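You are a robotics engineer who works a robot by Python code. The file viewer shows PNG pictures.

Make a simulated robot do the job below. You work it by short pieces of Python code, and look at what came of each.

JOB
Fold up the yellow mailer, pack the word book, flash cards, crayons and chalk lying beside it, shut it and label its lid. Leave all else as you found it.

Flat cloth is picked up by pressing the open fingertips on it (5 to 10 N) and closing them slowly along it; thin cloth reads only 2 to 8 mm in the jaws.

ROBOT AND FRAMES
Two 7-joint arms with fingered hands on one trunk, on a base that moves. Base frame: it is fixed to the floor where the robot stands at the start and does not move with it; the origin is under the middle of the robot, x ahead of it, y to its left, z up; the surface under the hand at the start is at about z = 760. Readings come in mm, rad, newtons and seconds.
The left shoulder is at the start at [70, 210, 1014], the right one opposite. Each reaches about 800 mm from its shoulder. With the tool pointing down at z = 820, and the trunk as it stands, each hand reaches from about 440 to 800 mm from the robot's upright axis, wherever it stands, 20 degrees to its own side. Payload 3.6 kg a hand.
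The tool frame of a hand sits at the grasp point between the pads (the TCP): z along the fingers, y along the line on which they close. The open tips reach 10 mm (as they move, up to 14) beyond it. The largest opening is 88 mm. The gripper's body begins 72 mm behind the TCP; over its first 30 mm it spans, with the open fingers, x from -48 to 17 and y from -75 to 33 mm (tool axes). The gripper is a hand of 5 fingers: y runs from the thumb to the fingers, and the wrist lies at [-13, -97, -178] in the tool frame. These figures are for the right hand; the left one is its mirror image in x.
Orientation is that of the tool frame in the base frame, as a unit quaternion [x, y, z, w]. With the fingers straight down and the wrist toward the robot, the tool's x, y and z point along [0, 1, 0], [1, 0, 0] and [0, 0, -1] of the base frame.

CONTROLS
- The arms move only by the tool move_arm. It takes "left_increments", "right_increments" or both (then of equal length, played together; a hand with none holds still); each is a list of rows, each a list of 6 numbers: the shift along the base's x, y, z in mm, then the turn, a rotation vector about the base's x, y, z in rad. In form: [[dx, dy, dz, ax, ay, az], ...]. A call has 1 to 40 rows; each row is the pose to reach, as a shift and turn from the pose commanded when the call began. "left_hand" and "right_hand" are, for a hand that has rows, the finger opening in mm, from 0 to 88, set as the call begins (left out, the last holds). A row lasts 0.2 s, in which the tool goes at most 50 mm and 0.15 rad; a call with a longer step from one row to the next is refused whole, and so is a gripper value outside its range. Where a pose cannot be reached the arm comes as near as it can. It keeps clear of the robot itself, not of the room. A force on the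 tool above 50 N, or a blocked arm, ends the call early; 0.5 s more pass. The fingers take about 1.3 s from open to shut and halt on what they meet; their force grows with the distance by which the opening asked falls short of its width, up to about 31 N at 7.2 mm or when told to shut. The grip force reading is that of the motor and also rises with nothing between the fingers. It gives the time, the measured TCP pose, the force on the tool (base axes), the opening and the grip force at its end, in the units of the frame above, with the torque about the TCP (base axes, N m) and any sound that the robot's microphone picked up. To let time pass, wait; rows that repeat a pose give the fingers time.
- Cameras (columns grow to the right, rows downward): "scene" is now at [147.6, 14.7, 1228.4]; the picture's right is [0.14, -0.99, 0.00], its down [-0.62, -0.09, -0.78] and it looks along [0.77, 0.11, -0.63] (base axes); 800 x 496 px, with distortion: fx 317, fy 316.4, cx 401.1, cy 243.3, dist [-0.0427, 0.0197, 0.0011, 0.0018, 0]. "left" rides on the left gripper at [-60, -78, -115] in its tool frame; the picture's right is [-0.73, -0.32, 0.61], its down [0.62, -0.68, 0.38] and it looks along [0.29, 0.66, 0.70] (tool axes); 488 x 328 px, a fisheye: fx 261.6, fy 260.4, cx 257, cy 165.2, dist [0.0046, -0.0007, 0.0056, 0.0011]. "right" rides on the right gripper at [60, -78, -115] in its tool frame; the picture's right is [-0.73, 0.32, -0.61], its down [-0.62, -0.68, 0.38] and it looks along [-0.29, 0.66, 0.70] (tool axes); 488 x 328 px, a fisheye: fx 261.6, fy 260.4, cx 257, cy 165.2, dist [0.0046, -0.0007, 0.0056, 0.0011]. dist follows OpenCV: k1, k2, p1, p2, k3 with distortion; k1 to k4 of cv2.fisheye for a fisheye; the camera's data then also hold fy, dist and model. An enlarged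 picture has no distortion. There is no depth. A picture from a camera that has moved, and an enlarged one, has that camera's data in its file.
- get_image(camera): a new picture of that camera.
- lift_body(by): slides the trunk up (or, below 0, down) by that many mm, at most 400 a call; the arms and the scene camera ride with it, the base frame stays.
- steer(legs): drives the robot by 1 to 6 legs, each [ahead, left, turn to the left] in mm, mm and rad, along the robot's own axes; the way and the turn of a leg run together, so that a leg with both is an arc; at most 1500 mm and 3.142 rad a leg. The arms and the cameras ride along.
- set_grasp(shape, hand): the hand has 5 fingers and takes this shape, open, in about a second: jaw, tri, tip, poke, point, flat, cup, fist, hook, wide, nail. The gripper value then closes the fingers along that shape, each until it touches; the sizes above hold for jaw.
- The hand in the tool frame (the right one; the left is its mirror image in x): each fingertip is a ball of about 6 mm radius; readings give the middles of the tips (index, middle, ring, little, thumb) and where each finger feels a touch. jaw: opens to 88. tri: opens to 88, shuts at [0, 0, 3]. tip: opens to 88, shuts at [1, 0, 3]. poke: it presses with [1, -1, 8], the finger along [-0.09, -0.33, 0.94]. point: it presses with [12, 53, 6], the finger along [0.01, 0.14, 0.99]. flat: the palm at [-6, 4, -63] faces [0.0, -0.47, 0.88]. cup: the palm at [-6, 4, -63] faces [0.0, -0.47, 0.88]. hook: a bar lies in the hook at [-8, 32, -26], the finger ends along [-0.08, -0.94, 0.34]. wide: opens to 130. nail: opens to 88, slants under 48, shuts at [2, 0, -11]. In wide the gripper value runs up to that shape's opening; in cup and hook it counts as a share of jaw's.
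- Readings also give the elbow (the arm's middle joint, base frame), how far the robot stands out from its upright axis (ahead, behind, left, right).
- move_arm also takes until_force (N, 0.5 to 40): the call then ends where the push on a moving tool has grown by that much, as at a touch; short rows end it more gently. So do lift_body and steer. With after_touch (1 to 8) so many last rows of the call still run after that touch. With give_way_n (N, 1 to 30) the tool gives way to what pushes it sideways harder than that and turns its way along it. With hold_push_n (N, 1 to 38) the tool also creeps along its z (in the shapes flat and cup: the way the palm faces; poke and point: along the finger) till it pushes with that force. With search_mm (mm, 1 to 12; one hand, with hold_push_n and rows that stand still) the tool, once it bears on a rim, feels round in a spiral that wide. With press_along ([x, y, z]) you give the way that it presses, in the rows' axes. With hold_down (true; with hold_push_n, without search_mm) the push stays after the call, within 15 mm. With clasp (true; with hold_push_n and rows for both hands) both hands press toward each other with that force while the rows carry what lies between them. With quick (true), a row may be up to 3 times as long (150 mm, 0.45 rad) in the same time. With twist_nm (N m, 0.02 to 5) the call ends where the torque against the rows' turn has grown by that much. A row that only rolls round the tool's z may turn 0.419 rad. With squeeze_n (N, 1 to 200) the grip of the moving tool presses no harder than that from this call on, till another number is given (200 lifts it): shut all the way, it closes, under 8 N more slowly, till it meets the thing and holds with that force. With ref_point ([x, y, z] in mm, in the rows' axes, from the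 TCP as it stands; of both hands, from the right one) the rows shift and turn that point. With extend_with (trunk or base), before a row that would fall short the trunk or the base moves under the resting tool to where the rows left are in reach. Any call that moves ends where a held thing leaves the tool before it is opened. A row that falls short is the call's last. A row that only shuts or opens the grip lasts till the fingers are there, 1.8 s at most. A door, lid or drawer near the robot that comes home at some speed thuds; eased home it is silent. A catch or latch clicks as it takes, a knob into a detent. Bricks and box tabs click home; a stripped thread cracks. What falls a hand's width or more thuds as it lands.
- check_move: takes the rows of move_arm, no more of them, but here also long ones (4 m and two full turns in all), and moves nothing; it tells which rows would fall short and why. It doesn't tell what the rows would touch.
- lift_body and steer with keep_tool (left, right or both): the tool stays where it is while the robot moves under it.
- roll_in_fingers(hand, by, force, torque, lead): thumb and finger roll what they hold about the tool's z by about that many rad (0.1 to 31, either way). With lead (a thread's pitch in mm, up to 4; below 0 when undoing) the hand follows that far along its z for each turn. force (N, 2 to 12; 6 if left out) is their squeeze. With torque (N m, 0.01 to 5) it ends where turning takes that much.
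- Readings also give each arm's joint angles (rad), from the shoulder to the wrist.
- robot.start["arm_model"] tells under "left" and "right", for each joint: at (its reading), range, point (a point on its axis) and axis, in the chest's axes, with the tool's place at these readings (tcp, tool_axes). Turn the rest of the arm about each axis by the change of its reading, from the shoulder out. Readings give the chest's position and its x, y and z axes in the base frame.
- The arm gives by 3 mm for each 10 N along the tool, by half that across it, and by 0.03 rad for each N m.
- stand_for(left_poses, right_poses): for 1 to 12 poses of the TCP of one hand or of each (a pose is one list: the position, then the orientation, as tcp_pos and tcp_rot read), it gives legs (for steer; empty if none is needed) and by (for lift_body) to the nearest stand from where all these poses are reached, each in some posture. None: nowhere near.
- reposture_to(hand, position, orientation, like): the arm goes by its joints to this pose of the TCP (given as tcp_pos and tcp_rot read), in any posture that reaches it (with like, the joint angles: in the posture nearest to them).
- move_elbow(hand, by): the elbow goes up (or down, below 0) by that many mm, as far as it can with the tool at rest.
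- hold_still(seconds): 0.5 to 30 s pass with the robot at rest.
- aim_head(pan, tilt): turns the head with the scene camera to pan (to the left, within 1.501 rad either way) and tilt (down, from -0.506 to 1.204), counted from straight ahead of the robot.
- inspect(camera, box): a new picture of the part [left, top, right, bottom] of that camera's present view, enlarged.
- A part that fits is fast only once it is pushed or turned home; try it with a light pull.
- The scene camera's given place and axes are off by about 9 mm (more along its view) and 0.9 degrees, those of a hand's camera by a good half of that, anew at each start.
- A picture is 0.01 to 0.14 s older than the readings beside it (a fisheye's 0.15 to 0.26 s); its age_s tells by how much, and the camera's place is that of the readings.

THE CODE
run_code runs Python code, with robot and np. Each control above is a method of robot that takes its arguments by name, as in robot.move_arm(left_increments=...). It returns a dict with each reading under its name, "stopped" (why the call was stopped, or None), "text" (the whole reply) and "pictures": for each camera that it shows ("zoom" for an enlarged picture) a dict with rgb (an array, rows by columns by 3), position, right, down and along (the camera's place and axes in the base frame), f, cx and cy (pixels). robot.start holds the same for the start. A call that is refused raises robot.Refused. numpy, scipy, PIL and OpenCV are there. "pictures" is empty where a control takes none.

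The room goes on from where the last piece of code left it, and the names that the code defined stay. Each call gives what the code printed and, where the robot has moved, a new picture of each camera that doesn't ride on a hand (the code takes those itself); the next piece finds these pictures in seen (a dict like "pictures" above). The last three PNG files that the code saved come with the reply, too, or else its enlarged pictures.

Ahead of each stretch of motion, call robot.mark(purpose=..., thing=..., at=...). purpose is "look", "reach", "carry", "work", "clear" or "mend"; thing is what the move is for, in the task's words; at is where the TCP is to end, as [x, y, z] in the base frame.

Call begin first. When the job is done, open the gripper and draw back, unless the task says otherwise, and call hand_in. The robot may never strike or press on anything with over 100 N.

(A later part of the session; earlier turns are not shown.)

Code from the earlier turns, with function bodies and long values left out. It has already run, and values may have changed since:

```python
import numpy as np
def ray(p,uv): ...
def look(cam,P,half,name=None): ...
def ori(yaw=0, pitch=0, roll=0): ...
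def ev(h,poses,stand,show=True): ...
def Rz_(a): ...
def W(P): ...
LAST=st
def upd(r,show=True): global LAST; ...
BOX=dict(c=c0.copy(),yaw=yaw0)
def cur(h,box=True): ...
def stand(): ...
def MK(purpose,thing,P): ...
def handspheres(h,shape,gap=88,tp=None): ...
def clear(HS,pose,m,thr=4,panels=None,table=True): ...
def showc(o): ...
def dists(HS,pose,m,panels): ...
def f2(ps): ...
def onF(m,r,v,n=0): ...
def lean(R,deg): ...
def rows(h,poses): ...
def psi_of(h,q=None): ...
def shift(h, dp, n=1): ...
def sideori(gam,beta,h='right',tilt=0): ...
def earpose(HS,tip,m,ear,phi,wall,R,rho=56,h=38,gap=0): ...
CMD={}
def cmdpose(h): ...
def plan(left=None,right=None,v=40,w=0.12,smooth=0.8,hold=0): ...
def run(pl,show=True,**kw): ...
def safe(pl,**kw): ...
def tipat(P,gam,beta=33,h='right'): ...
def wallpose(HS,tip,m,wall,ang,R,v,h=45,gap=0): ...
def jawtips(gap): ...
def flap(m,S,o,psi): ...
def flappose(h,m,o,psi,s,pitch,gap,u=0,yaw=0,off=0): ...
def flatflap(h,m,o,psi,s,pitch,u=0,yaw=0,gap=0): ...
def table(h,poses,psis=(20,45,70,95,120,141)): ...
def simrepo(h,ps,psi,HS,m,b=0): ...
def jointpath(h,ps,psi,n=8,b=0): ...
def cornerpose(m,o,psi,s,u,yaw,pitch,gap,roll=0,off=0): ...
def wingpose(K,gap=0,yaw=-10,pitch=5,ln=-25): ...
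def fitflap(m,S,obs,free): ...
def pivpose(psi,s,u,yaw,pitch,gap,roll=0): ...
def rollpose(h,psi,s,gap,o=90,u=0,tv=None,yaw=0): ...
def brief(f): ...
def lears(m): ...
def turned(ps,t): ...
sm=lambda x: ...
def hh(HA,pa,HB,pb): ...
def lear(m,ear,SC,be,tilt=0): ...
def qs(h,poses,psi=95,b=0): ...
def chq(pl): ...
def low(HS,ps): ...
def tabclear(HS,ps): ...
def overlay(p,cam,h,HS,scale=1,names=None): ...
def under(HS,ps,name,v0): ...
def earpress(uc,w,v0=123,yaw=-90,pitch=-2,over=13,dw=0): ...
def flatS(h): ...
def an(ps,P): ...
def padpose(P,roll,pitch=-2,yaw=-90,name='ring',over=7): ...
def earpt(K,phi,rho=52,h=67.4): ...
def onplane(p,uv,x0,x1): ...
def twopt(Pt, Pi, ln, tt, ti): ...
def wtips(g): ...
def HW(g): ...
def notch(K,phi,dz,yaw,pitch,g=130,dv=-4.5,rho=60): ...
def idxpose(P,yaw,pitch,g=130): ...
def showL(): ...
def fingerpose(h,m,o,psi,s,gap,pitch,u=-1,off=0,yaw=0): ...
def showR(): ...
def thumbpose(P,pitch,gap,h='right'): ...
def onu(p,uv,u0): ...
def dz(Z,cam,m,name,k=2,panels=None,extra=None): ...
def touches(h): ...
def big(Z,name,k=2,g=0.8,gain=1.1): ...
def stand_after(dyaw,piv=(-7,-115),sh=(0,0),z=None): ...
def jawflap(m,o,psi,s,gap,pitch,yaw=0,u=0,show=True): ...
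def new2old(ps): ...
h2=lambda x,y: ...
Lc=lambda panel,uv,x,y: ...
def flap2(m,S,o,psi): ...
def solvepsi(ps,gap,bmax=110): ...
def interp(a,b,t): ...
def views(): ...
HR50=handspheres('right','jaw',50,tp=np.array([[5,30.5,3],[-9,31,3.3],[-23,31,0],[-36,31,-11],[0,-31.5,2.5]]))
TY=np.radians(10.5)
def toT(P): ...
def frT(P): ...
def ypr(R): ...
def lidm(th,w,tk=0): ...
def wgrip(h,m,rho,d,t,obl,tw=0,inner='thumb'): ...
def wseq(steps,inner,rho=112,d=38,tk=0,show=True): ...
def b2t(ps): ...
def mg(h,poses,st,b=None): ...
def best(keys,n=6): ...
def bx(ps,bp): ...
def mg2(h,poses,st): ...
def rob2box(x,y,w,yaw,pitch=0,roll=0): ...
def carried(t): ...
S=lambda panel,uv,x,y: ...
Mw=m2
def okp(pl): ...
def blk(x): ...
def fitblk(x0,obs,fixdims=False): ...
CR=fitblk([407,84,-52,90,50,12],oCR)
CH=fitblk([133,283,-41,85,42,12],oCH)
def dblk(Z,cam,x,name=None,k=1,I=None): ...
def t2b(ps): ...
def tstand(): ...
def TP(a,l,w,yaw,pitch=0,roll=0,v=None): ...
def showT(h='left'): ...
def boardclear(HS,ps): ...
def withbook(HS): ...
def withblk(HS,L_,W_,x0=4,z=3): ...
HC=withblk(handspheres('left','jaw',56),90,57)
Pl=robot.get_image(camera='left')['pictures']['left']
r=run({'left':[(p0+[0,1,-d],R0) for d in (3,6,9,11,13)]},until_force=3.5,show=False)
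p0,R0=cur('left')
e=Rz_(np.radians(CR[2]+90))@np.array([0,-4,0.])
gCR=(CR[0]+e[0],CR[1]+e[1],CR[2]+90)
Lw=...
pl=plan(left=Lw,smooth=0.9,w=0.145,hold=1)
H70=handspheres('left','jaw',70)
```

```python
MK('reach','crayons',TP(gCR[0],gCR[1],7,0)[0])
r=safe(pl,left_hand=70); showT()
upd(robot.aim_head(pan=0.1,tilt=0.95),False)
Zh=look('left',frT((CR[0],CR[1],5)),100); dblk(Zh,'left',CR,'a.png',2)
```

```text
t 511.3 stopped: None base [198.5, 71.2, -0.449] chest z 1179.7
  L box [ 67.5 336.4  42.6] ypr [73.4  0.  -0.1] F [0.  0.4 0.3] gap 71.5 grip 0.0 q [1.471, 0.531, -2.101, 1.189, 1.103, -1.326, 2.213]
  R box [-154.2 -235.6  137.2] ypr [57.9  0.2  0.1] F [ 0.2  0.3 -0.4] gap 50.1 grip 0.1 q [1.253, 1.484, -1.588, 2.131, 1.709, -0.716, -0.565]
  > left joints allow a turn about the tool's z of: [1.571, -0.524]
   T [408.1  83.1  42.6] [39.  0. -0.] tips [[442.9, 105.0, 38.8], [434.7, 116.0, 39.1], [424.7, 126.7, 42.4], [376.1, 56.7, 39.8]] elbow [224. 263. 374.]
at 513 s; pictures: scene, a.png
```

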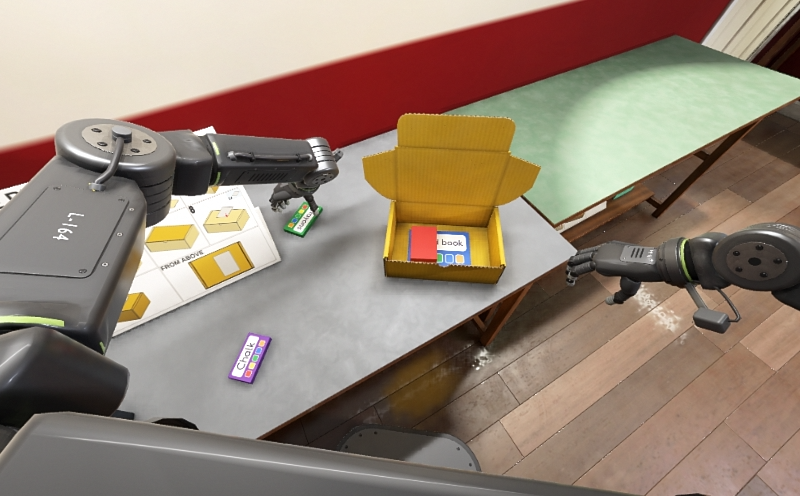

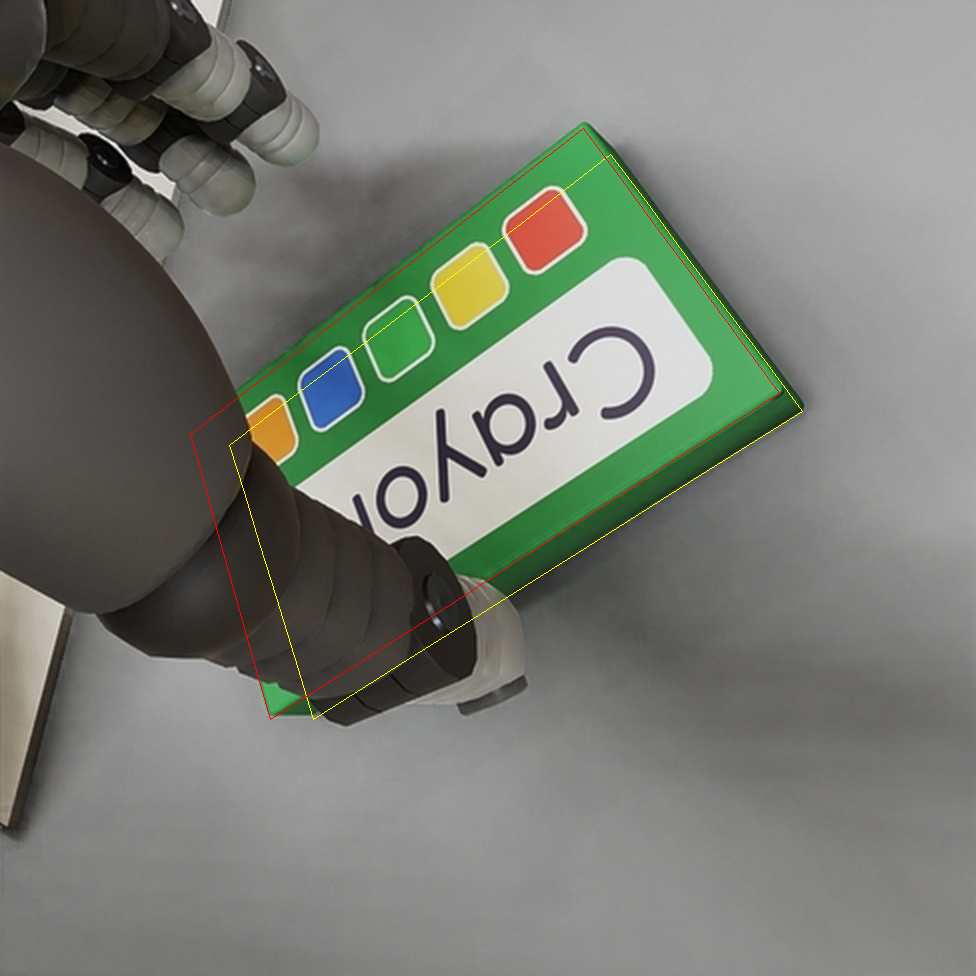

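```python
CMD['left']=None
pl=plan(left=[TP(gCR[0],gCR[1],7.2,gCR[2],v=12)],smooth=0.6); r=safe(pl,show=False); showT(); print(r['left_force'],r.get('left_touch'))
p0,R0=cur('left'); CMD['left']=None
if r['left_force'][2]<8 and cur('left')[0][2]<11:
    r=run({'left':[(p0+[0,0,d],R0) for d in (0.3,0.5,0.5,0.5,0.5)]},left_hand=30,squeeze_n=14,show=False); showT(); print(r['left_finger_gap'],r['left_grip_force'],r['left_force'],r.get('left_touch'))
    p0,R0=cur('left'); CMD['left']=None
    MK('carry','crayons',[-6,-42,17])
    r=run({'left':[(p0+[0,0,d],R0) for d in (3,10,20,30,30)]},show=False); showT(); print(r['stopped'],r['left_finger_gap'],r['left_grip_force'],r.get('left_touch'))
Pl=robot.get_image(camera='left')['pictures']['left']; big(Pl,'a.png',2,1,1)
e=Rz_(np.radians(CH[2]+90))@np.array([0,4,0.]); gCH=(CH[0]+e[0],CH[1]+e[1],CH[2]+90)
ev('right',[(np.array([gCH[0],gCH[1],w]),ori(gCH[2],0)) for w in (7,45,110)]+[b2t((np.array([0,-42,w]),ori(90,0))) for w in (28,110)],tstand()); print(psi_of('right'))
```

```text
T [411.5  82.6   6.9] [39.  0.  0.] tips [[446.5, 104.2, 3.2], [438.1, 115.7, 4.4], [428.4, 126.1, 6.9], [379.4, 56.4, 4.0]] elbow [211. 245. 354.]
[-1.4, 0.2, 3.6] [None, [7.0, 42.8, 9.7], None, None, None]
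   T [409.9  82.3   6.8] [39.  0.  0.] tips [[436.9, 97.7, 2.7], [428.1, 108.5, 3.9], [418.3, 118.4, 7.0], [387.0, 61.6, 4.0]] elbow [211. 245. 354.]
47.7 13.9 [0.1, -0.8, 3.9] [[-6.4, 27.7, 5.7], [9.5, 27.4, 3.9], [22.6, 24.5, 0.3], None, [-0.9, -28.1, 3.2]]
   T [409.1  81.9  36.6] [39. -0.  0.] tips [[436.0, 97.4, 32.5], [425.5, 108.9, 33.3], [417.4, 118.1, 36.7], [384.1, 61.9, 33.6]] elbow [225. 258. 373.]
None 46.6 14.0 [[-5.0, 26.9, 2.7], [9.4, 26.3, 2.7], [22.9, 24.5, 0.5], None, [0.4, -27.9, 3.4]]
    [132. 289.   7.] | - m-1.00 psi -180 [] | + m-1.00 psi -180 []
    [132. 289.  45.] | - m-1.00 psi -180 [] | + m-1.00 psi -180 []
    [132. 289. 110.] | - m-1.00 psi -180 [] | + m-1.00 psi -180 []
    [ 140. -192.   28.] | - m0.60 psi 101 [38..126] | + m0.63 psi 104 [38..128]
    [ 140. -192.  110.] | - m0.57 psi 104 [50..128] | + m0.60 psi 108 [50..128]
(99, '-')
at 517 s; pictures: scene, a.png
```

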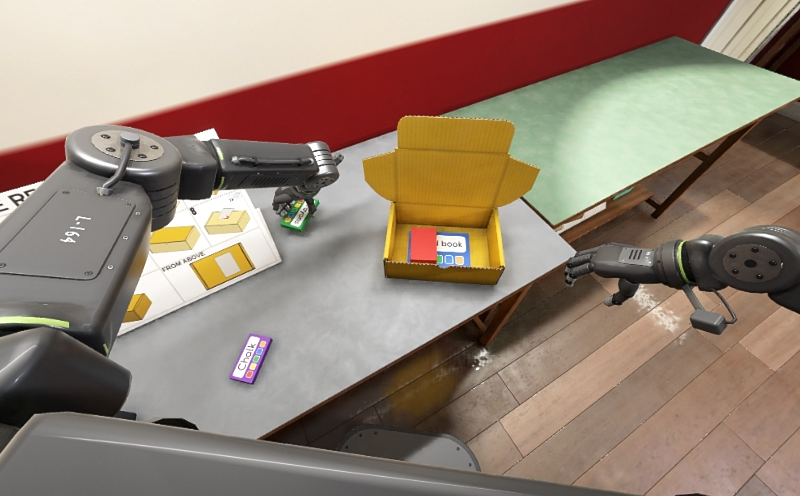

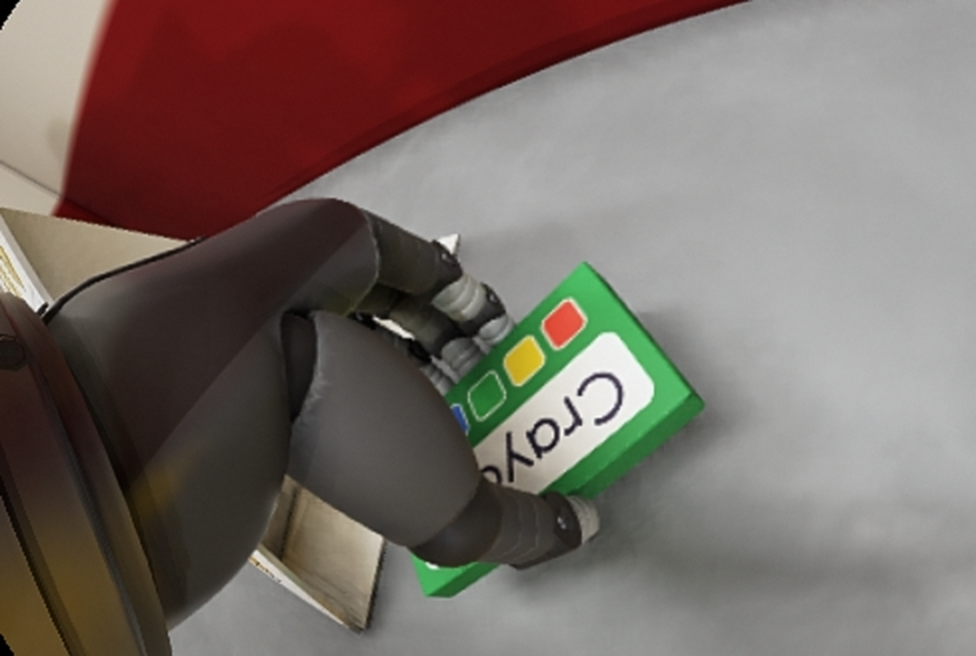

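```python
e=Rz_(np.radians(CH[2]-90))@np.array([0,-4,0.]); gCH=(CH[0]+e[0],CH[1]+e[1],CH[2]-90)
ev('left',[(np.array([gCH[0],gCH[1],w]),ori(gCH[2],0)) for w in (7,45,110)]+[b2t((np.array([-6,-42,w]),ori(-90,0))) for w in (18,110)],tstand())
CMD['left']=None; HC=withblk(handspheres('left','jaw',52),95,53)
Lw=[TP(385,72,98,25,v=35),TP(300,70,135,-25,v=45),(np.array([-20,110,138.]),ori(-55,0),45),(np.array([-8,-15,118.]),ori(-86,0),40),(np.array([-6,-43,85.]),ori(-90,0),28),(np.array([-6,-43,26.]),ori(-90,0),25)]
pl=plan(left=Lw,smooth=0.9,w=0.14); print(len(pl['left']),[boardclear(HC,a)[0] for a in pl['left'][:12]],[showc(clear(HC,a,Mw,12)) for a in pl['left'][-18:]])
r=safe(pl); showL()
Pl=robot.get_image(camera='left')['pictures']['left']; big(Pl,'a.png',2,1,1)
```

```text
[132. 289.   7.] | - m0.51 psi 108 [-129..122] | + m0.51 psi 108 [-129..122]
    [132. 289.  45.] | - m0.42 psi 117 [-129..128] | + m0.42 psi 117 [-129..128]
    [132. 289. 110.] | - m0.29 psi 101 [-129..128] | + m0.29 psi 101 [-129..128]
    [ 135. -189.   18.] | - m0.53 psi 81 [38..122] | + m0.53 psi 81 [38..122]
    [ 135. -189.  110.] | - m0.61 psi 95 [32..128] | + m0.61 psi 95 [32..128]
27 [24, 27, 33, 36, 37, 41, 46, 54, 63, 78, 97, 114] ['', '', '', '', '', '', '', '', '', '', '', '', '', '', '', '', '', '']
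t 523.3 stopped: None base [198.5, 71.2, -0.449] chest z 1180.6
  L box [ -7.  -42.2  27.3] ypr [-89.8  -0.1  -0.1] F [-0.2  0.7 -0.2] gap 46.7 grip 14.0 q [1.26, 0.138, -1.796, 1.004, 1.995, -0.705, -0.941]
  R box [-154.3 -236.1  137.1] ypr [57.9  0.4  0.2] F [-0.1  0.4  0.3] gap 50.1 grip 0.1 q [1.248, 1.48, -1.593, 2.128, 1.703, -0.709, -0.565]
  > left_touch: [[-4.8, 26.9, 1.9], [8.2, 26.3, 3.3], [22.7, 24.5, 3.1], -, [0.7, -28.1, 2.1]]
  > left joints allow a turn about the tool's z of: [0.524, -0.175]
   tips [[-11.9, -72.9, 23.2], [3.7, -71.9, 23.9], [-6.3, -10.6, 25.1]] Fbox [-0.2  0.7 -0.2] tool [[-4.9, 30.7, 4.1], [0.8, -31.6, 2.2]]
at 523 s; pictures: scene, a.png
```

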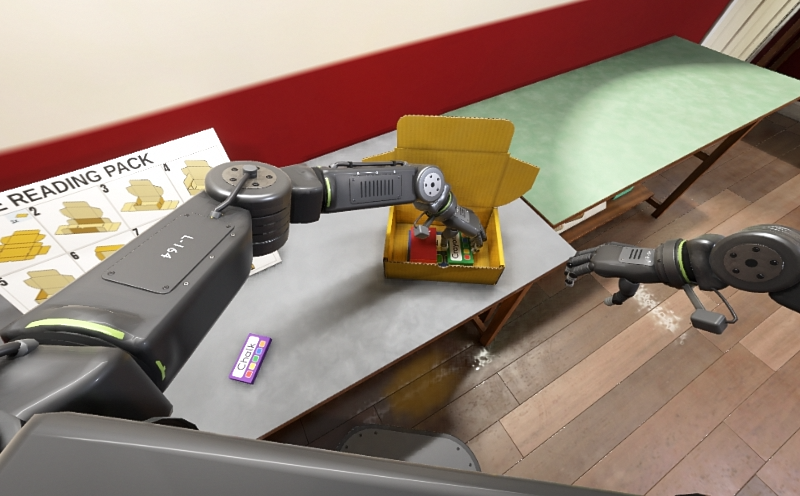

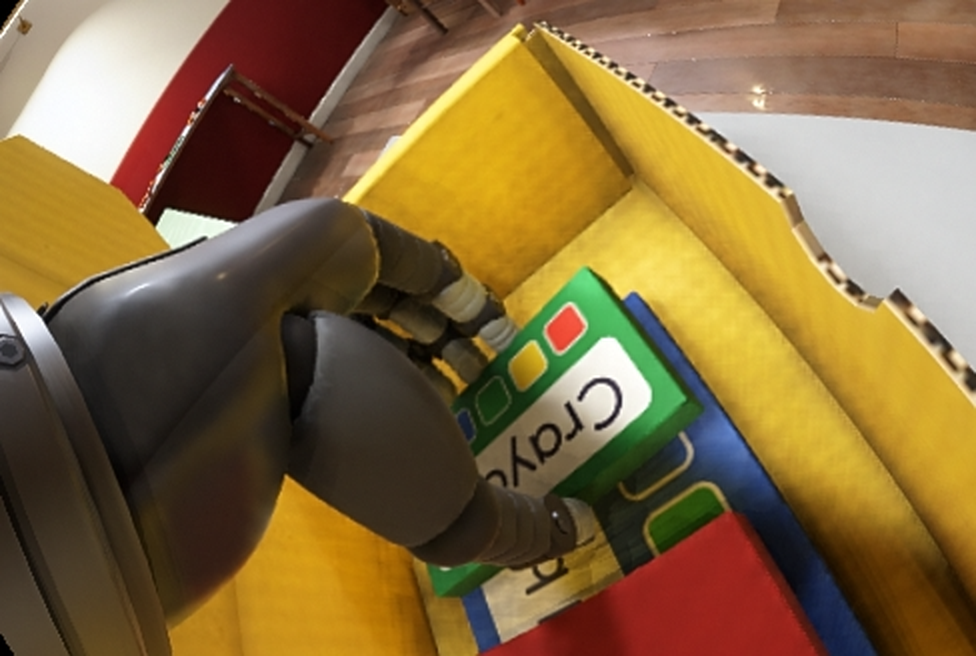

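```python
p0,R0=cur('left'); CMD['left']=None
r=run({'left':[(p0+[0,0,-d],R0) for d in (3,6,9,11,13)]},until_force=3.5,show=False); print(r['stopped'],cur('left')[0],r['left_force'])
p0,R0=cur('left'); CMD['left']=None
Lw=[(p0+[0,0,85],R0,35),(np.array([-90,70,125.]),ori(-92,0),48),TP(135,265,100,gCH[2],v=48),TP(gCH[0],gCH[1],42,gCH[2],v=25)]
pl=plan(left=Lw,smooth=0.9,w=0.145,hold=1); pl['left']=[(p0,R0)]*2+pl['left']; H70=handspheres('left','jaw',60)
print(len(pl['left']),[showc(clear(H70,a,Mw,14)) for a in pl['left'][4:]])
MK('reach','chalk',TP(gCH[0],gCH[1],7,0)[0])
r=safe(pl,left_hand=60); showT()
Zh=look('left',frT((CH[0],CH[1],5)),100); dblk(Zh,'left',CH,'a.png',2)
```

```text
stopped in row 4 (left hand): the force on the tool changed by as much as was asked; the commanded pose now lies on the row's line, as far along as the tool got [ -4.47 -42.6   22.8 ] [-1.1, 0.7, 2.4]
21 ['', '', '', '', '', '', '', '', '', '', '', '', '', '', '', '', '']
t 530.5 stopped: None base [198.5, 71.3, -0.449] chest z 1179.8
  L box [-278.1  355.1   41.5] ypr [-96.7  -0.1  -0. ] F [-0.5 -0.1 -0.5] gap 60.4 grip 0.0 q [1.372, 1.642, -2.124, 2.11, 1.977, -0.768, -1.618]
  R box [-154.6 -234.6  137. ] ypr [57.9  0.4  0.2] F [0.6 0.1 0.2] gap 50.1 grip 0.1 q [1.251, 1.478, -1.592, 2.124, 1.709, -0.714, -0.567]
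  > left joints allow a turn about the tool's z of: [2.269, -0.698]
   T [132.3 292.3  41.5] [-131.   -0.   -0.] tips [[105.3, 268.3, 38.1], [117.5, 260.0, 38.4], [126.4, 250.7, 40.0], [157.7, 319.5, 38.9]] elbow [105. 566. 403.]
at 531 s; pictures: scene, a.png
```

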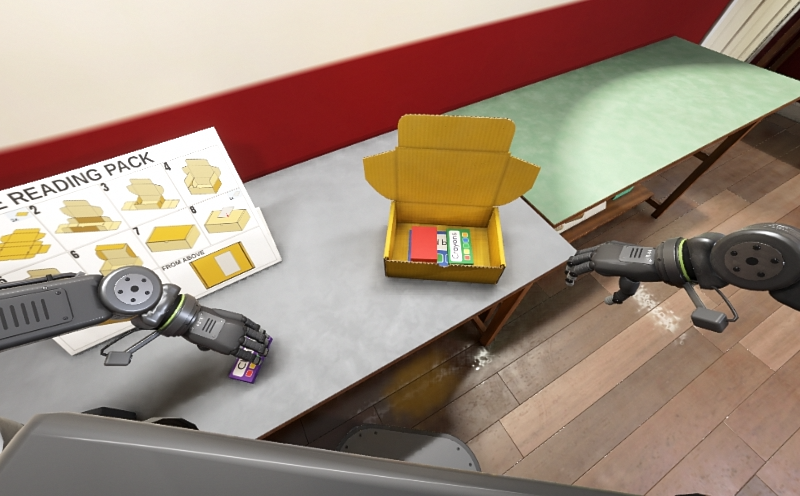

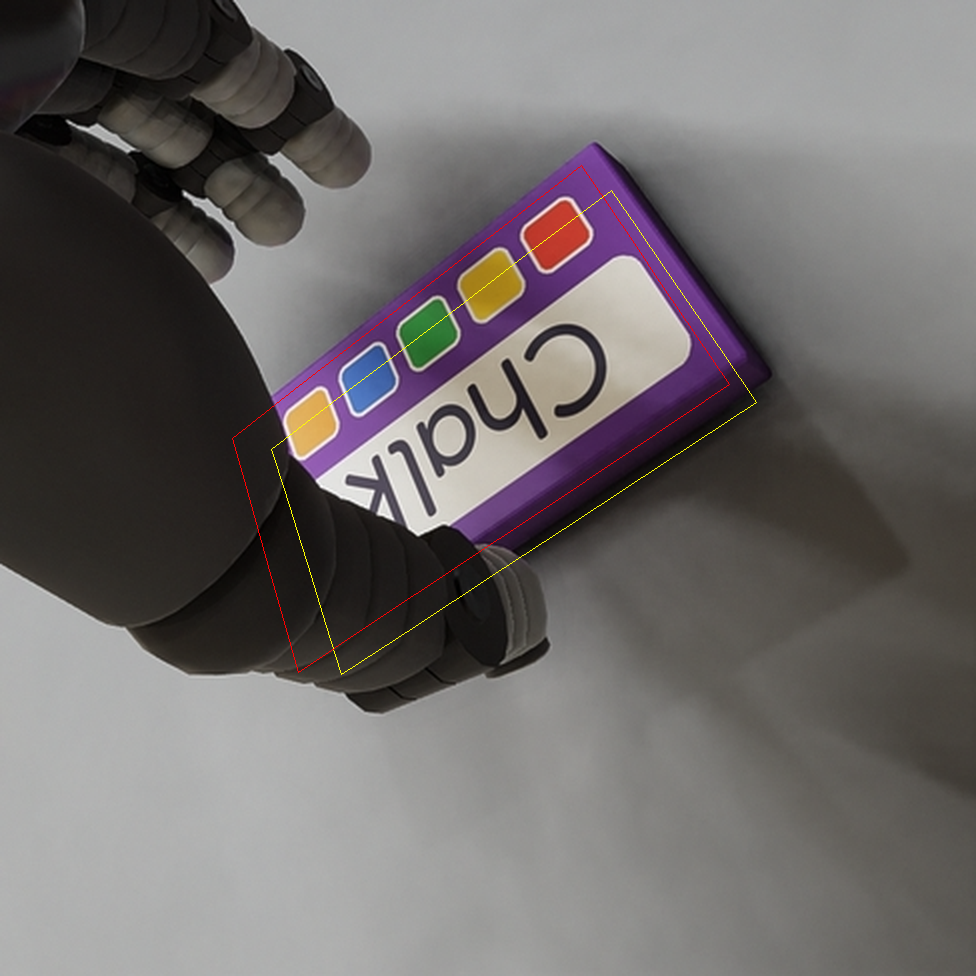

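```python
o2=[('left',Zh,(-1,-1,1),h2(597,142)),('left',Zh,(-1,1,1),h2(746,357)),('left',Zh,(-1,1,0),h2(772,377)),('left',Zh,(-1,-1,0),h2(622,165))]
CH2=fitblk(CH,o2,True)
e=Rz_(np.radians(CH2[2]-90))@np.array([0,-4,0.]); gCH=(CH2[0]+e[0],CH2[1]+e[1],CH2[2]-90); print(gCH)
Zs=look('scene',W((0,0,30)),75); big(Zs,'b.png',1,1,1)
CMD['left']=None
pl=plan(left=[TP(gCH[0],gCH[1],28,gCH[2],v=14),TP(gCH[0],gCH[1],7.2,gCH[2],v=12)],smooth=0.6); r=safe(pl,show=False); showT(); print(r['left_force'],r.get('left_touch'))
p0,R0=cur('left'); CMD['left']=None
if r['left_force'][2]<8 and cur('left')[0][2]<11:
    r=run({'left':[(p0+[0,0,d],R0) for d in (0.3,0.5,0.5,0.5,0.5)]},left_hand=20,squeeze_n=13,show=False); showT(); print(r['left_finger_gap'],r['left_grip_force'],r['left_force'],r.get('left_touch'))
    p0,R0=cur('left'); CMD['left']=None
    MK('carry','chalk',[-6,-42,29])
    r=run({'left':[(p0+[0,0,d],R0) for d in (3,10,20,30,30)]},show=False); showT(); print(r['stopped'],r['left_finger_gap'],r['left_grip_force'],r.get('left_touch'))
Pl=robot.get_image(camera='left')['pictures']['left']; big(Pl,'a.png',2,1,1)
```

```text
a,l,yaw,L,W,H [130.7 287.5 -41.2  84.4  44.2  11.4] res [-0.2 -0.1 -0.1 -0.  -0.1 -0.2  0.4  0.3]
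(np.float64(127.65810755388756), np.float64(290.15956102445006), np.float64(-131.20357798028746))
   T [126.3 288.8   8.5] [-131.   -0.   -0.] tips [[99.2, 265.0, 5.1], [111.3, 256.6, 5.4], [120.1, 247.3, 7.0], [152.0, 315.8, 5.9]] elbow [125. 545. 396.]
[-0.3, -0.7, -0.1] None
   T [127.  288.8   8.3] [-131.   -0.    0.] tips [[106.1, 273.3, 5.8], [117.8, 263.8, 4.4], [128.4, 253.8, 8.8], [144.2, 310.0, 5.6]] elbow [125. 545. 396.]
37.9 12.5 [-0.8, 0.6, -0.5] [[-4.5, 22.2, 3.1], [9.4, 21.5, 4.2], [23.2, 20.4, 0.2], None, [0.3, -22.7, 2.8]]
   T [128.4 288.7  37.2] [-131.   -0.    0.] tips [[107.5, 273.2, 34.7], [119.2, 263.8, 33.3], [129.0, 254.8, 37.3], [146.1, 309.1, 34.1]] elbow [110. 561. 403.]
None 37.8 13.2 [[-4.6, 21.9, 3.4], [9.3, 21.1, 4.0], [23.5, 20.8, -0.4], None, [0.1, -23.7, 2.9]]
at 535 s; pictures: scene, b.png, a.png
```

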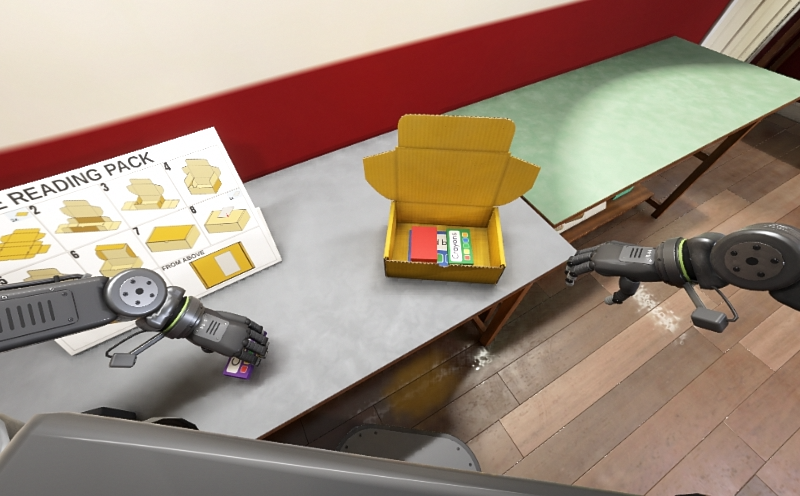

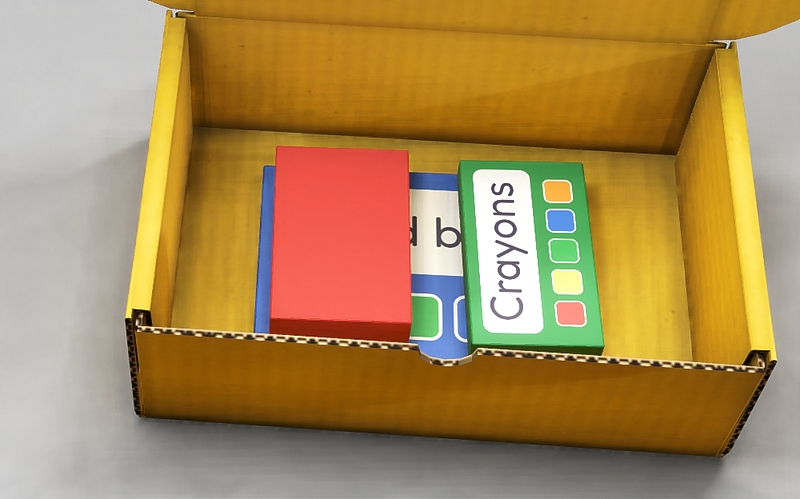

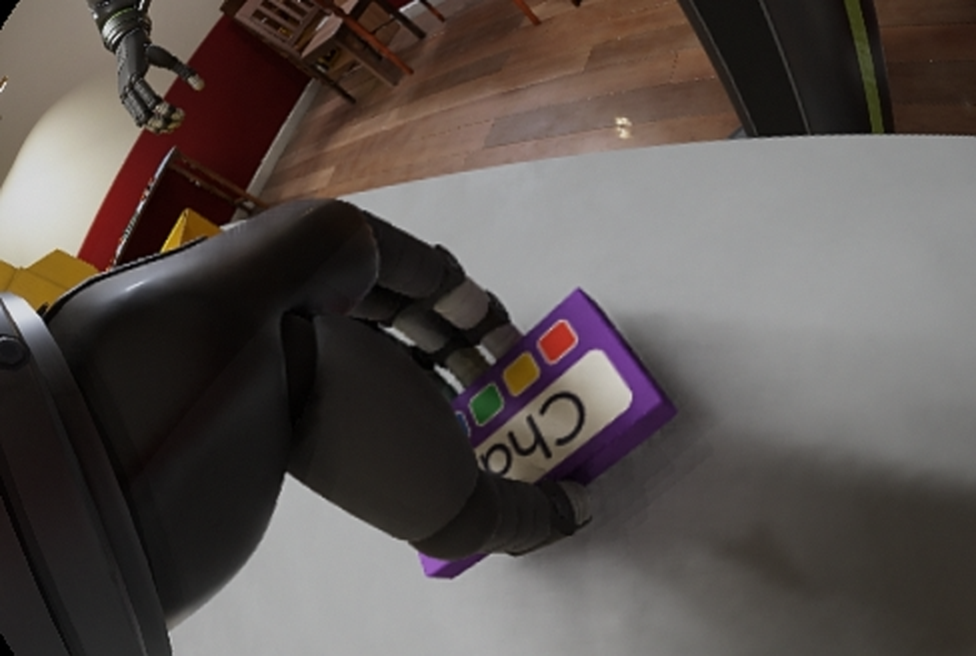

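```python
CMD['left']=None; HC=withblk(handspheres('left','jaw',44),85,44)
Lw=[TP(138,260,105,gCH[2],v=38),(np.array([-90,60,125.]),ori(-92,0),48),(np.array([-12,-35,112.]),ori(-90,0),38),(np.array([-6,-43,85.]),ori(-90,0),26),(np.array([-6,-43,39.]),ori(-90,0),22)]
pl=plan(left=Lw,smooth=0.9,w=0.14); print(len(pl['left']),[showc(clear(HC,a,Mw,12)) for a in pl['left'][-14:]])
r=safe(pl); showL()
if r['stopped'] is None:
    p0,R0=cur('left'); CMD['left']=None
    r=run({'left':[(p0+[0,0,-d],R0) for d in (3,6,9,11,13)]},until_force=3,show=False); print(r['stopped'],cur('left')[0],r['left_force'])
Pl=robot.get_image(camera='left')['pictures']['left']; big(Pl,'a.png',2,1,1)
```

```text
18 ['', '', '', '', '', '', '', '', '', '', '', '', '', '']
t 539.8 stopped: None base [198.5, 71.2, -0.449] chest z 1179.7
  L box [ -7.3 -44.4  40.6] ypr [-90.1   0.2  -0.1] F [-0.4  0.8 -0.6] gap 37.8 grip 13.1 q [1.234, 0.161, -1.689, 1.042, 1.874, -0.764, -0.885]
  R box [-153.5 -234.9  137.3] ypr [57.9  0.4  0.2] F [-0.1 -0.7 -0.2] gap 50.1 grip 0.0 q [1.25, 1.48, -1.592, 2.129, 1.705, -0.71, -0.564]
  > left_touch: [[-5.3, 22.5, 3.2], [10.0, 20.3, 3.2], [22.6, 21.0, -0.3], -, [0.1, -22.7, 1.6]]
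  > left joints allow a turn about the tool's z of: [0.524, -0.175]
   tips [[-12.7, -69.8, 38.3], [2.9, -69.7, 37.6], [-6.8, -17.6, 37.9]] Fbox [-0.4  0.8 -0.6] tool [[-5.4, 25.4, 2.4], [0.5, -26.8, 2.6]]
stopped in row 5 (left hand): the force on the tool changed by as much as was asked; the commanded pose now lies on the row's line, as far along as the tool got [ -7.83 -44.4   31.9 ] [0.2, -0.1, 0.6]
at 541 s; pictures: scene, a.png
```

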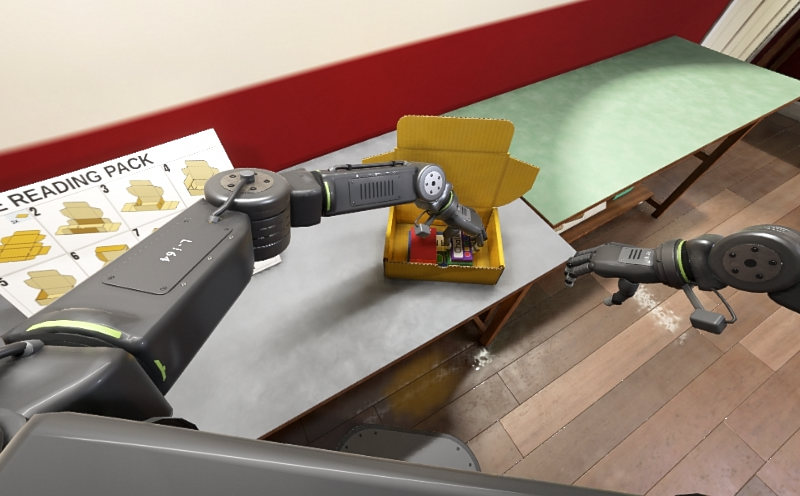

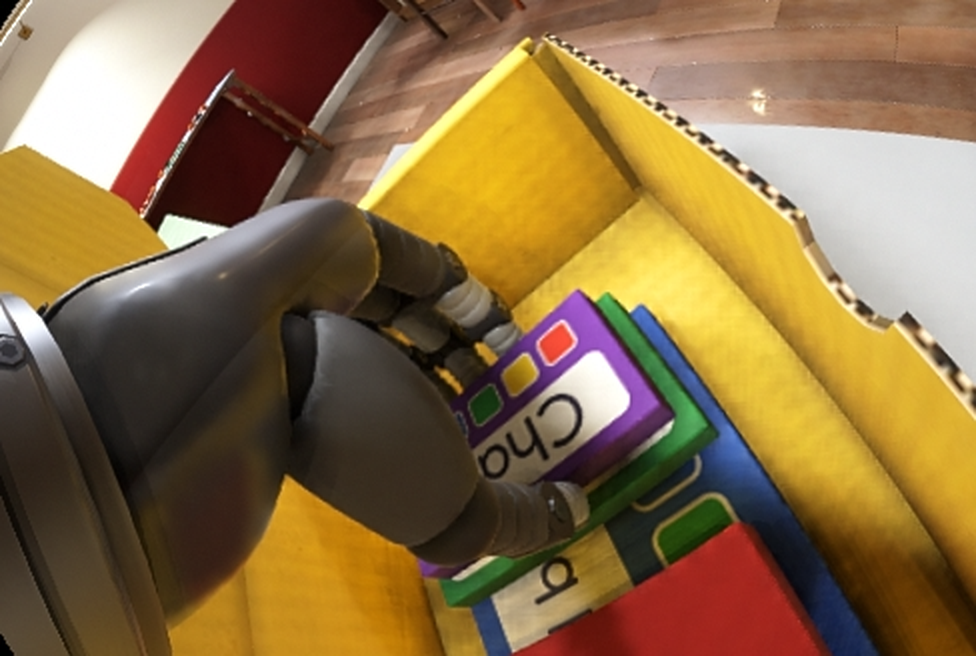

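```python
Rt=Rz_(TY)@ori(-131,0); Pt=frT((128.4,288.7,37.2)); pv=dict(Pl)
pv['position']=Pt+Rt@np.array([-60,-78,-115.]); pv['right']=Rt@np.array([-0.73,-0.32,0.61]); pv['down']=Rt@np.array([0.62,-0.68,0.38]); pv['along']=Rt@np.array([0.29,0.66,0.70])
x,y,hd=LAST['robot x, y, heading']; o=Rz_(-hd)@(pv['position']-[x,y,0]); print('cam in robot frame',o)
for uv in ((745,130),(830,132),(885,133)):
    d=Rz_(-hd)@ray(pv,h2(*uv))[0]; print(uv,[ (yy,round(o[0]+d[0]*(yy-o[1])/d[1])) for yy in (80,0,-80)],d[2]/np.hypot(d[0],d[1]))
Mw.update(F=84.6)
ST=[(0,0,25,-25,10),(0,30,25,-22,5),(0,60,25,-20,0),(0,97,25,-15,0),(20,97,25,-12,0),(38,97,25,-10,0)]
Rs,Ls=wseq(ST,'fingers',108,50)
for st in ((-542,50,-2,560),(-480,20,0,560),(-460,0,0,560),(-460,0,0,620)):
    print(st); ev('right',Rs,st); ev('left',Ls,st)
```

```text
cam in robot frame [197.19 392.3  914.  ]
(745, 130) [(80, 31), (0, -12), (-80, -55)] -0.9610138148952875
(830, 132) [(80, -67), (0, -135), (-80, -203)] -1.0613849753980382
(885, 133) [(80, -158), (0, -249), (-80, -340)] -1.0947779953323298
(0, 0) [  75. -158.  184.] [170. -20. -29.] wrist [  88. -248.  365.] (243, 'little_tip', 'little_tip') thumb/wR:-1.2
(0, 30) [  50. -151.  184.] [145. -20. -27.] wrist [  30. -234.  368.] (213, 'little', 'little') thumb/wR:-0.3
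(0, 60) [  32. -132.  184.] [120. -20. -25.] wrist [ -17. -195.  370.] (163, 'little', 'little') thumb/wR:0.2
(0, 97) [  26. -101.  184.] [ 83. -15. -25.] wrist [ -52. -139.  367.] (96, 'index', 'index') thumb/wR:1.3
(20, 97) [  -9. -101.  160.] [ 81.  -9. -45.] wrist [-144. -150.  304.] (102, 'middle', 'middle') thumb/wR:1.9
(38, 97) [ -31. -101.  129.] [ 76.  -1. -63.] wrist [-203. -156.  223.] (104, 'middle', 'middle') 
(-542, 50, -2, 560)
    [  75. -158.  184.] out of reach
    [  50. -151.  184.] | - m0.47 psi 110 [56..128] | + m0.49 psi 113 [56..128]
    [  32. -132.  184.] | - m0.71 psi 101 [38..128] | + m0.71 psi 101 [38..128]
    [  26. -101.  184.] | - m0.75 psi 95 [11..128] | + m0.53 psi 74 [11..122]
    [  -9. -101.  160.] | - m0.75 psi 63 [-3..128] | + m0.18 psi 29 [-3..72]
    [ -31. -101.  129.] | - m0.81 psi 32 [-6..128] | + m0.55 psi 99 [-6..128]
    [ 75. 158. 184.] | - m0.11 psi 95 [77..117] | + m0.22 psi 128 [77..128]
    [ 50. 151. 184.] | - m0.60 psi 108 [47..128] | + m0.60 psi 108 [47..128]
    [ 32. 132. 184.] | - m0.74 psi 99 [32..128] | + m0.74 psi 99 [32..128]
    [ 26. 101. 184.] | - m0.71 psi 99 [5..128] | + m0.38 psi 63 [11..128]
    [ -9. 101. 160.] | - m0.65 psi 95 [0..128] | + m-0.10 psi 20 []
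    [-31. 101. 129.] | - m0.82 psi 36 [-6..128] | + m0.39 psi 81 [-6..128]
(-480, 20, 0, 560)
    [  75. -158.  184.] | - m0.21 psi 99 [74..122] | + m0.38 psi 119 [74..128]
    [  50. -151.  184.] | - m0.62 psi 104 [54..128] | + m0.62 psi 104 [54..128]
    [  32. -132.  184.] | - m0.75 psi 99 [41..128] | + m0.75 psi 99 [41..128]
    [  26. -101.  184.] | - m0.69 psi 99 [23..128] | + m0.37 psi 65 [23..128]
    [  -9. -101.  160.] | - m0.52 psi 23 [-3..128] | + m0.04 psi -3 [-3..18]
    [ -31. -101.  129.] | - m0.63 psi 14 [-6..126] | + m0.53 psi 92 [-6..126]
    [ 75. 158. 184.] | - m0.28 psi 99 [72..128] | + m0.41 psi 117 [72..128]
    [ 50. 151. 184.] | - m0.66 psi 104 [50..128] | + m0.66 psi 104 [50..128]
    [ 32. 132. 184.] | - m0.73 psi 99 [38..128] | + m0.73 psi 99 [38..128]
    [ 26. 101. 184.] | - m0.66 psi 99 [20..128] | + m0.31 psi 63 [20..128]
    [ -9. 101. 160.] | - m0.55 psi 41 [-3..128] | + m-0.08 psi -3 []
    [-31. 101. 129.] | - m0.65 psi 11 [-9..122] | + m0.47 psi 86 [-9..122]
(-460, 0, 0, 560)
    [  75. -158.  184.] | - m0.30 psi 99 [72..128] | + m0.45 psi 117 [72..128]
    [  50. -151.  184.] | - m0.65 psi 104 [54..128] | + m0.65 psi 104 [54..128]
    [  32. -132.  184.] | - m0.73 psi 99 [41..128] | + m0.73 psi 99 [41..128]
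    [  26. -101.  184.] | - m0.63 psi 99 [27..128] | + m0.31 psi 63 [27..128]
    [  -9. -101.  160.] | - m0.47 psi 9 [-6..126] | + m-0.03 psi -6 []
    [ -31. -101.  129.] | - m0.59 psi 9 [-12..122] | + m0.47 psi 86 [-12..122]
    [ 75. 158. 184.] | - m0.30 psi 99 [72..128] | + m0.45 psi 117 [72..128]
    [ 50. 151. 184.] | - m0.65 psi 104 [54..128] | + m0.65 psi 104 [54..128]
    [ 32. 132. 184.] | - m0.73 psi 99 [41..128] | + m0.73 psi 99 [41..128]
    [ 26. 101. 184.] | - m0.62 psi 99 [27..128] | + m0.31 psi 63 [27..128]
    [ -9. 101. 160.] | - m0.47 psi 9 [-6..126] | + m-0.02 psi -6 []
    [-31. 101. 129.] | - m0.59 psi 9 [-9..122] | + m0.48 psi 86 [-9..122]
(-460, 0, 0, 620)
    [  75. -158.  184.] | - m0.23 psi 86 [63..119] | + m0.46 psi 117 [63..128]
    [  50. -151.  184.] | - m0.70 psi 101 [41..128] | + m0.70 psi 101 [41..128]
    [  32. -132.  184.] | - m0.81 psi 95 [27..128] | + m0.81 psi 95 [27..128]
    [  26. -101.  184.] | - m0.71 psi 95 [0..128] | + m0.31 psi 63 [9..128]
    [  -9. -101.  160.] | - m0.67 psi 18 [-6..128] | + m0.07 psi 122 [-6..128]
    [ -31. -101.  129.] | - m0.84 psi 32 [-12..126] | + m0.58 psi 81 [-12..126]
    [ 75. 158. 184.] | - m0.23 psi 86 [63..119] | + m0.46 psi 117 [63..128]
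    [ 50. 151. 184.] | - m0.70 psi 101 [45..128] | + m0.70 psi 101 [45..128]
    [ 32. 132. 184.] | - m0.81 psi 95 [27..128] | + m0.81 psi 95 [27..128]
    [ 26. 101. 184.] | - m0.71 psi 95 [0..128] | + m0.31 psi 63 [9..128]
    [ -9. 101. 160.] | - m0.67 psi 18 [-6..128] | + m0.08 psi 122 [-6..128]
    [-31. 101. 129.] | - m0.84 psi 32 [-9..126] | + m0.58 psi 81 [-9..126]
at 541 s; pictures: none, as the robot has not moved
```

```python
p0,R0=cur('left'); CMD['left']=None
Lw=[(p0+[0,0,72],R0,35),(np.array([-50,110,122.]),ori(-100,-6),48),(np.array([-65,245,115.]),ori(-118,-14,8),45)]
pl=plan(left=Lw,smooth=0.9); pl['left']=[(p0,R0)]*2+pl['left']; print([showc(clear(handspheres('left','jaw',54),a,Mw,12)) for a in pl['left'][4:]])
MK('clear','chalk',Lw[-1][0])
r=safe(pl,left_hand=54)
MK('reach','lid wings of the mailer',[75,158,184])
upd(robot.lift_body(by=160),False)
x,y,hd=LAST['robot x, y, heading']; tg=W((-475,0,0)); th=BOX['yaw']-hd
d=Rz_(-hd)@(tg-[x,y,0]); bv=Rz_(-th/2)@d; print(bv,th)
r=upd(robot.steer(legs=[[float(bv[0]),float(bv[1]),float(th)]])); print(stand()); CMD['left']=None; CMD['right']=None
upd(robot.aim_head(pan=0,tilt=1.0),False)
Zs=look('scene',W((20,0,110)),110); dz(Zs,'scene',Mw,'a.png',1); big(Zs,'b.png',1,1,1)
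```

```text
['', '', '', '', '', '', '', '', '', '']
t 545.5 stopped: None base [198.5, 71.2, -0.449] chest z 1179.5
  L box [-63.7 245.3 113.1] ypr [-117.9  -14.     8.3] F [-1.   0.8  0.2] gap 52.7 grip 0.0 q [1.464, 0.977, -1.772, 1.765, 1.827, -1.051, -1.389]
  R box [-153.4 -234.3  137.5] ypr [57.9  0.4  0.2] F [ 0.7 -0.1 -0.6] gap 50.1 grip 0.1 q [1.251, 1.48, -1.59, 2.128, 1.709, -0.714, -0.567]
  > left joints allow a turn about the tool's z of: [2.618, -2.094]
[ 67.16 -48.75 761.8 ] 0.037431960230232264
t 550.2 stopped: None base [234.9, -1.5, -0.409] chest z 1341.3
  L box [ -3.5 210.4 271.5] ypr [-115.8  -14.1    8.1] F [ 0.8 -0.1  0.2] gap 52.7 grip 0.0 q [1.459, 0.976, -1.775, 1.761, 1.824, -1.047, -1.391]
  R box [ -76.7 -272.2  298. ] ypr [59.8  0.2  0.1] F [-0.1 -0.7  0.1] gap 50.1 grip 0.1 q [1.264, 1.477, -1.611, 2.124, 1.705, -0.705, -0.567]
(np.float64(-472.4454877825754), np.float64(-3.115220086547855), np.float64(-0.14635720890909246), np.float64(579.4995829314418))
at 551 s; pictures: scene, a.png, b.png
```

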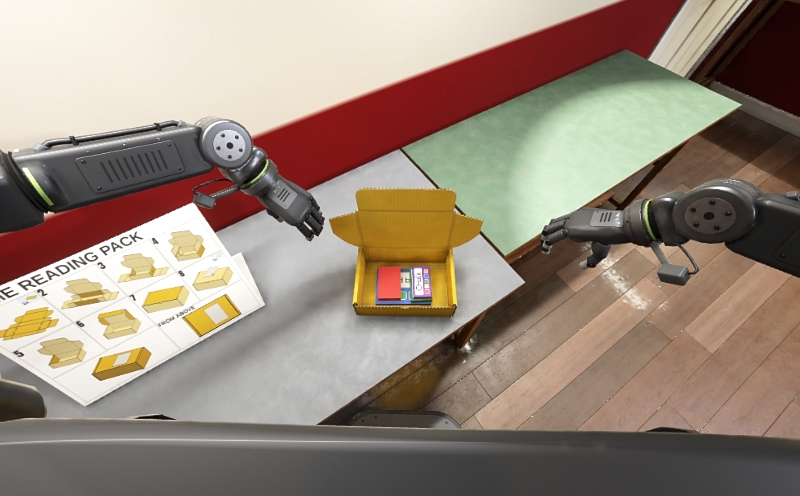

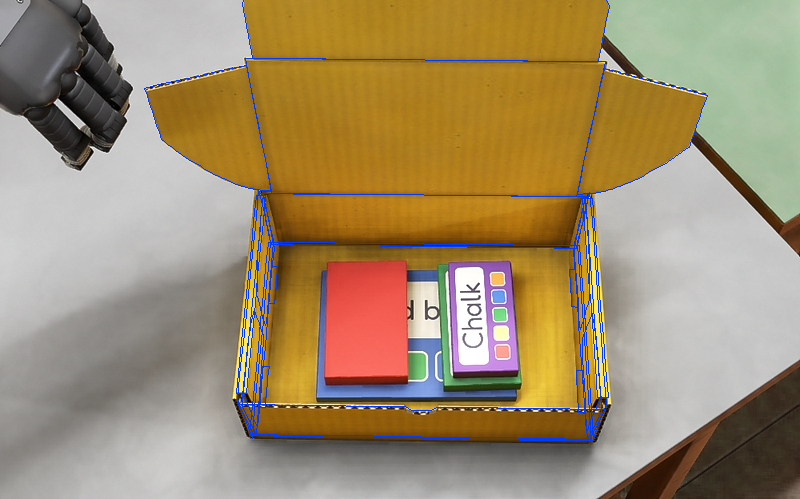

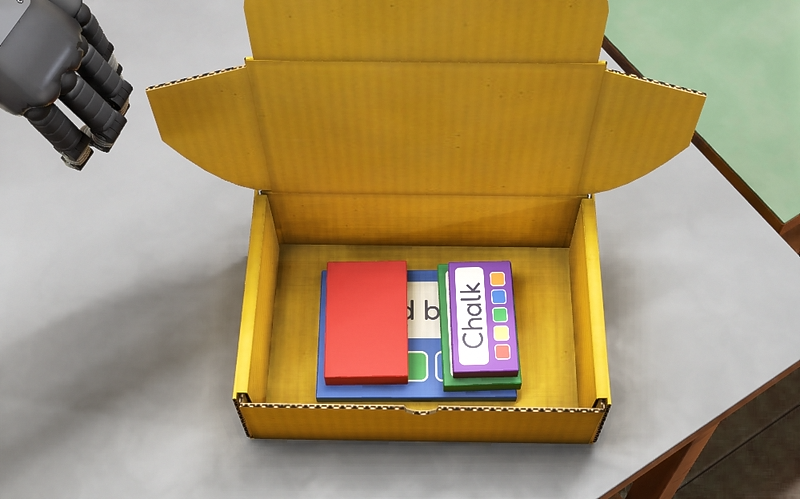

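```python
Za=look('scene',W((65,112,80)),14); big(Za,'a.png',1,0.85,1.1); Zb=look('scene',W((65,-112,80)),14); big(Zb,'b.png',1,0.85,1.1)
Rs,Ls=wseq(ST,'fingers',108,50,show=False)
def back(ps,d): return (ps[0]-ps[1][:,2]*d,ps[1])
preR,preL=back(Rs[0],48),back(Ls[0],48)
pl=plan(left=[(np.array([55,205,262.]),ori(-150,-18,22),35),back(Ls[0],70)+(25,),preL+(15,)],right=[(np.array([10,-245,285.]),ori(110,-12,-14),35),back(Rs[0],75)+(25,),preR+(15,)],w=0.145,hold=1)
print(len(pl['left'])); rr=chq(pl)
HL30=handspheres('left','jaw',30); HR30=handspheres('right','jaw',30)
print([showc(clear(handspheres('left','jaw',45),a,Mw,12)) for a in pl['left']]); print([showc(clear(HR50,a,Mw,12)) for a in pl['right']])
print(showc(clear(HL30,Ls[0],Mw,10)))
```

```text
19
every row is in reach
['', '', '', '', '', '', '', '', '', '', '', '', '', '', '', '', '', '', '']
['', '', '', '', '', '', '', '', '', '', '', '', '', '', '', '', '', '', '']
thumb/wL:6.1 ring_tip/wL:8.7 middle_tip/wL:9.4
at 551 s; pictures: scene, a.png, b.png
```

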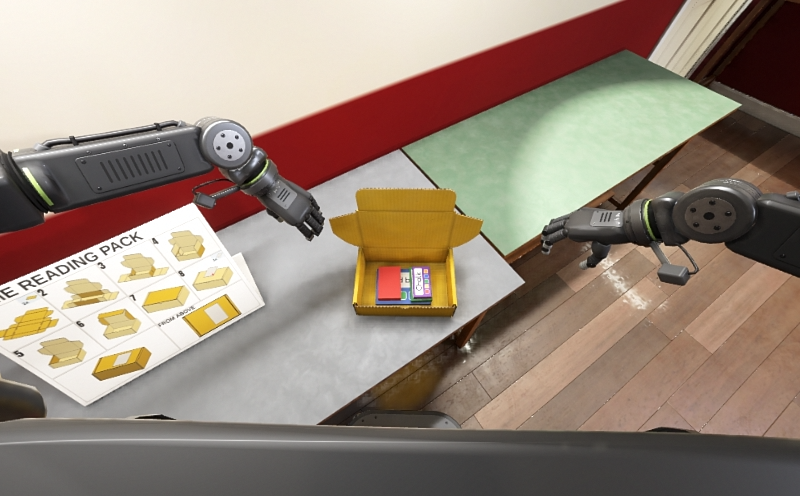

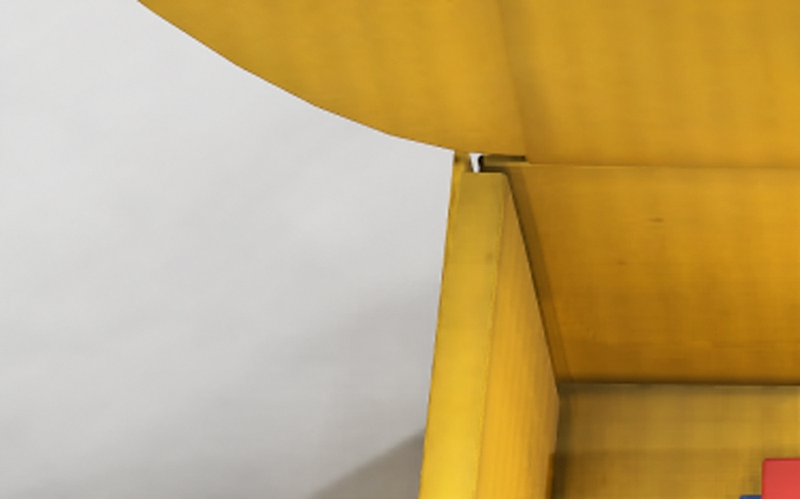

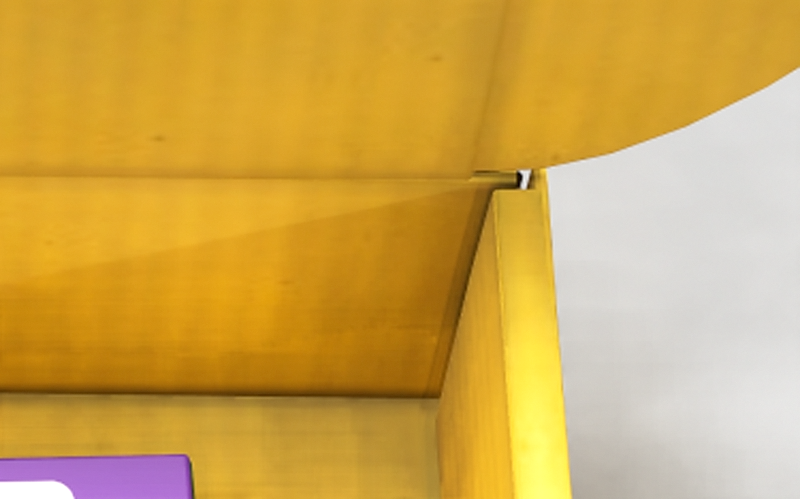

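```python
MK('reach','lid wings of the mailer',Ls[0][0])
r=safe(pl,left_hand=30,right_hand=30); showL(); showR()
Zl=look('left',W((76,150,190)),90); dz(Zl,'left',Mw,'a.png',2,['wL','lid','tuck'])
Zr=look('right',W((76,-150,190)),90); dz(Zr,'right',Mw,'b.png',2,['wR','lid','tuck'])
```

```text
t 555.7 stopped: None base [235.0, -1.6, -0.409] chest z 1340.8
  L box [ 57.4 176.  222.3] ypr [-169.7  -20.4   28.9] F [-0.1  0.5 -0.3] gap 30.3 grip 0.0 q [1.25, 0.777, -1.621, 1.347, 2.011, -1.176, -2.651]
  R box [  54.2 -174.8  224. ] ypr [169.6 -20.4 -28.9] F [-0.4 -0.2 -0.8] gap 28.9 grip 0.1 q [1.176, 0.759, -1.501, 1.361, 1.922, -1.22, -2.597]
  > left joints allow a turn about the tool's z of: [2.443, -2.967]
  > right joints allow a turn about the tool's z of: [2.967, -2.443]
   tips [[39.2, 171.2, 209.5], [41.3, 159.9, 217.1], [77.3, 182.7, 227.4]] Fbox [-0.1  0.5 -0.3] tool [[-4.9, 21.8, 4.6], [-0.2, -21.5, 1.7]]
   Rtips [[36.4, -170.3, 212.0], [38.5, -159.0, 219.4], [74.5, -181.4, 228.5]] Fbox [-0.4 -0.2 -0.8] []
at 556 s; pictures: scene, a.png, b.png
```

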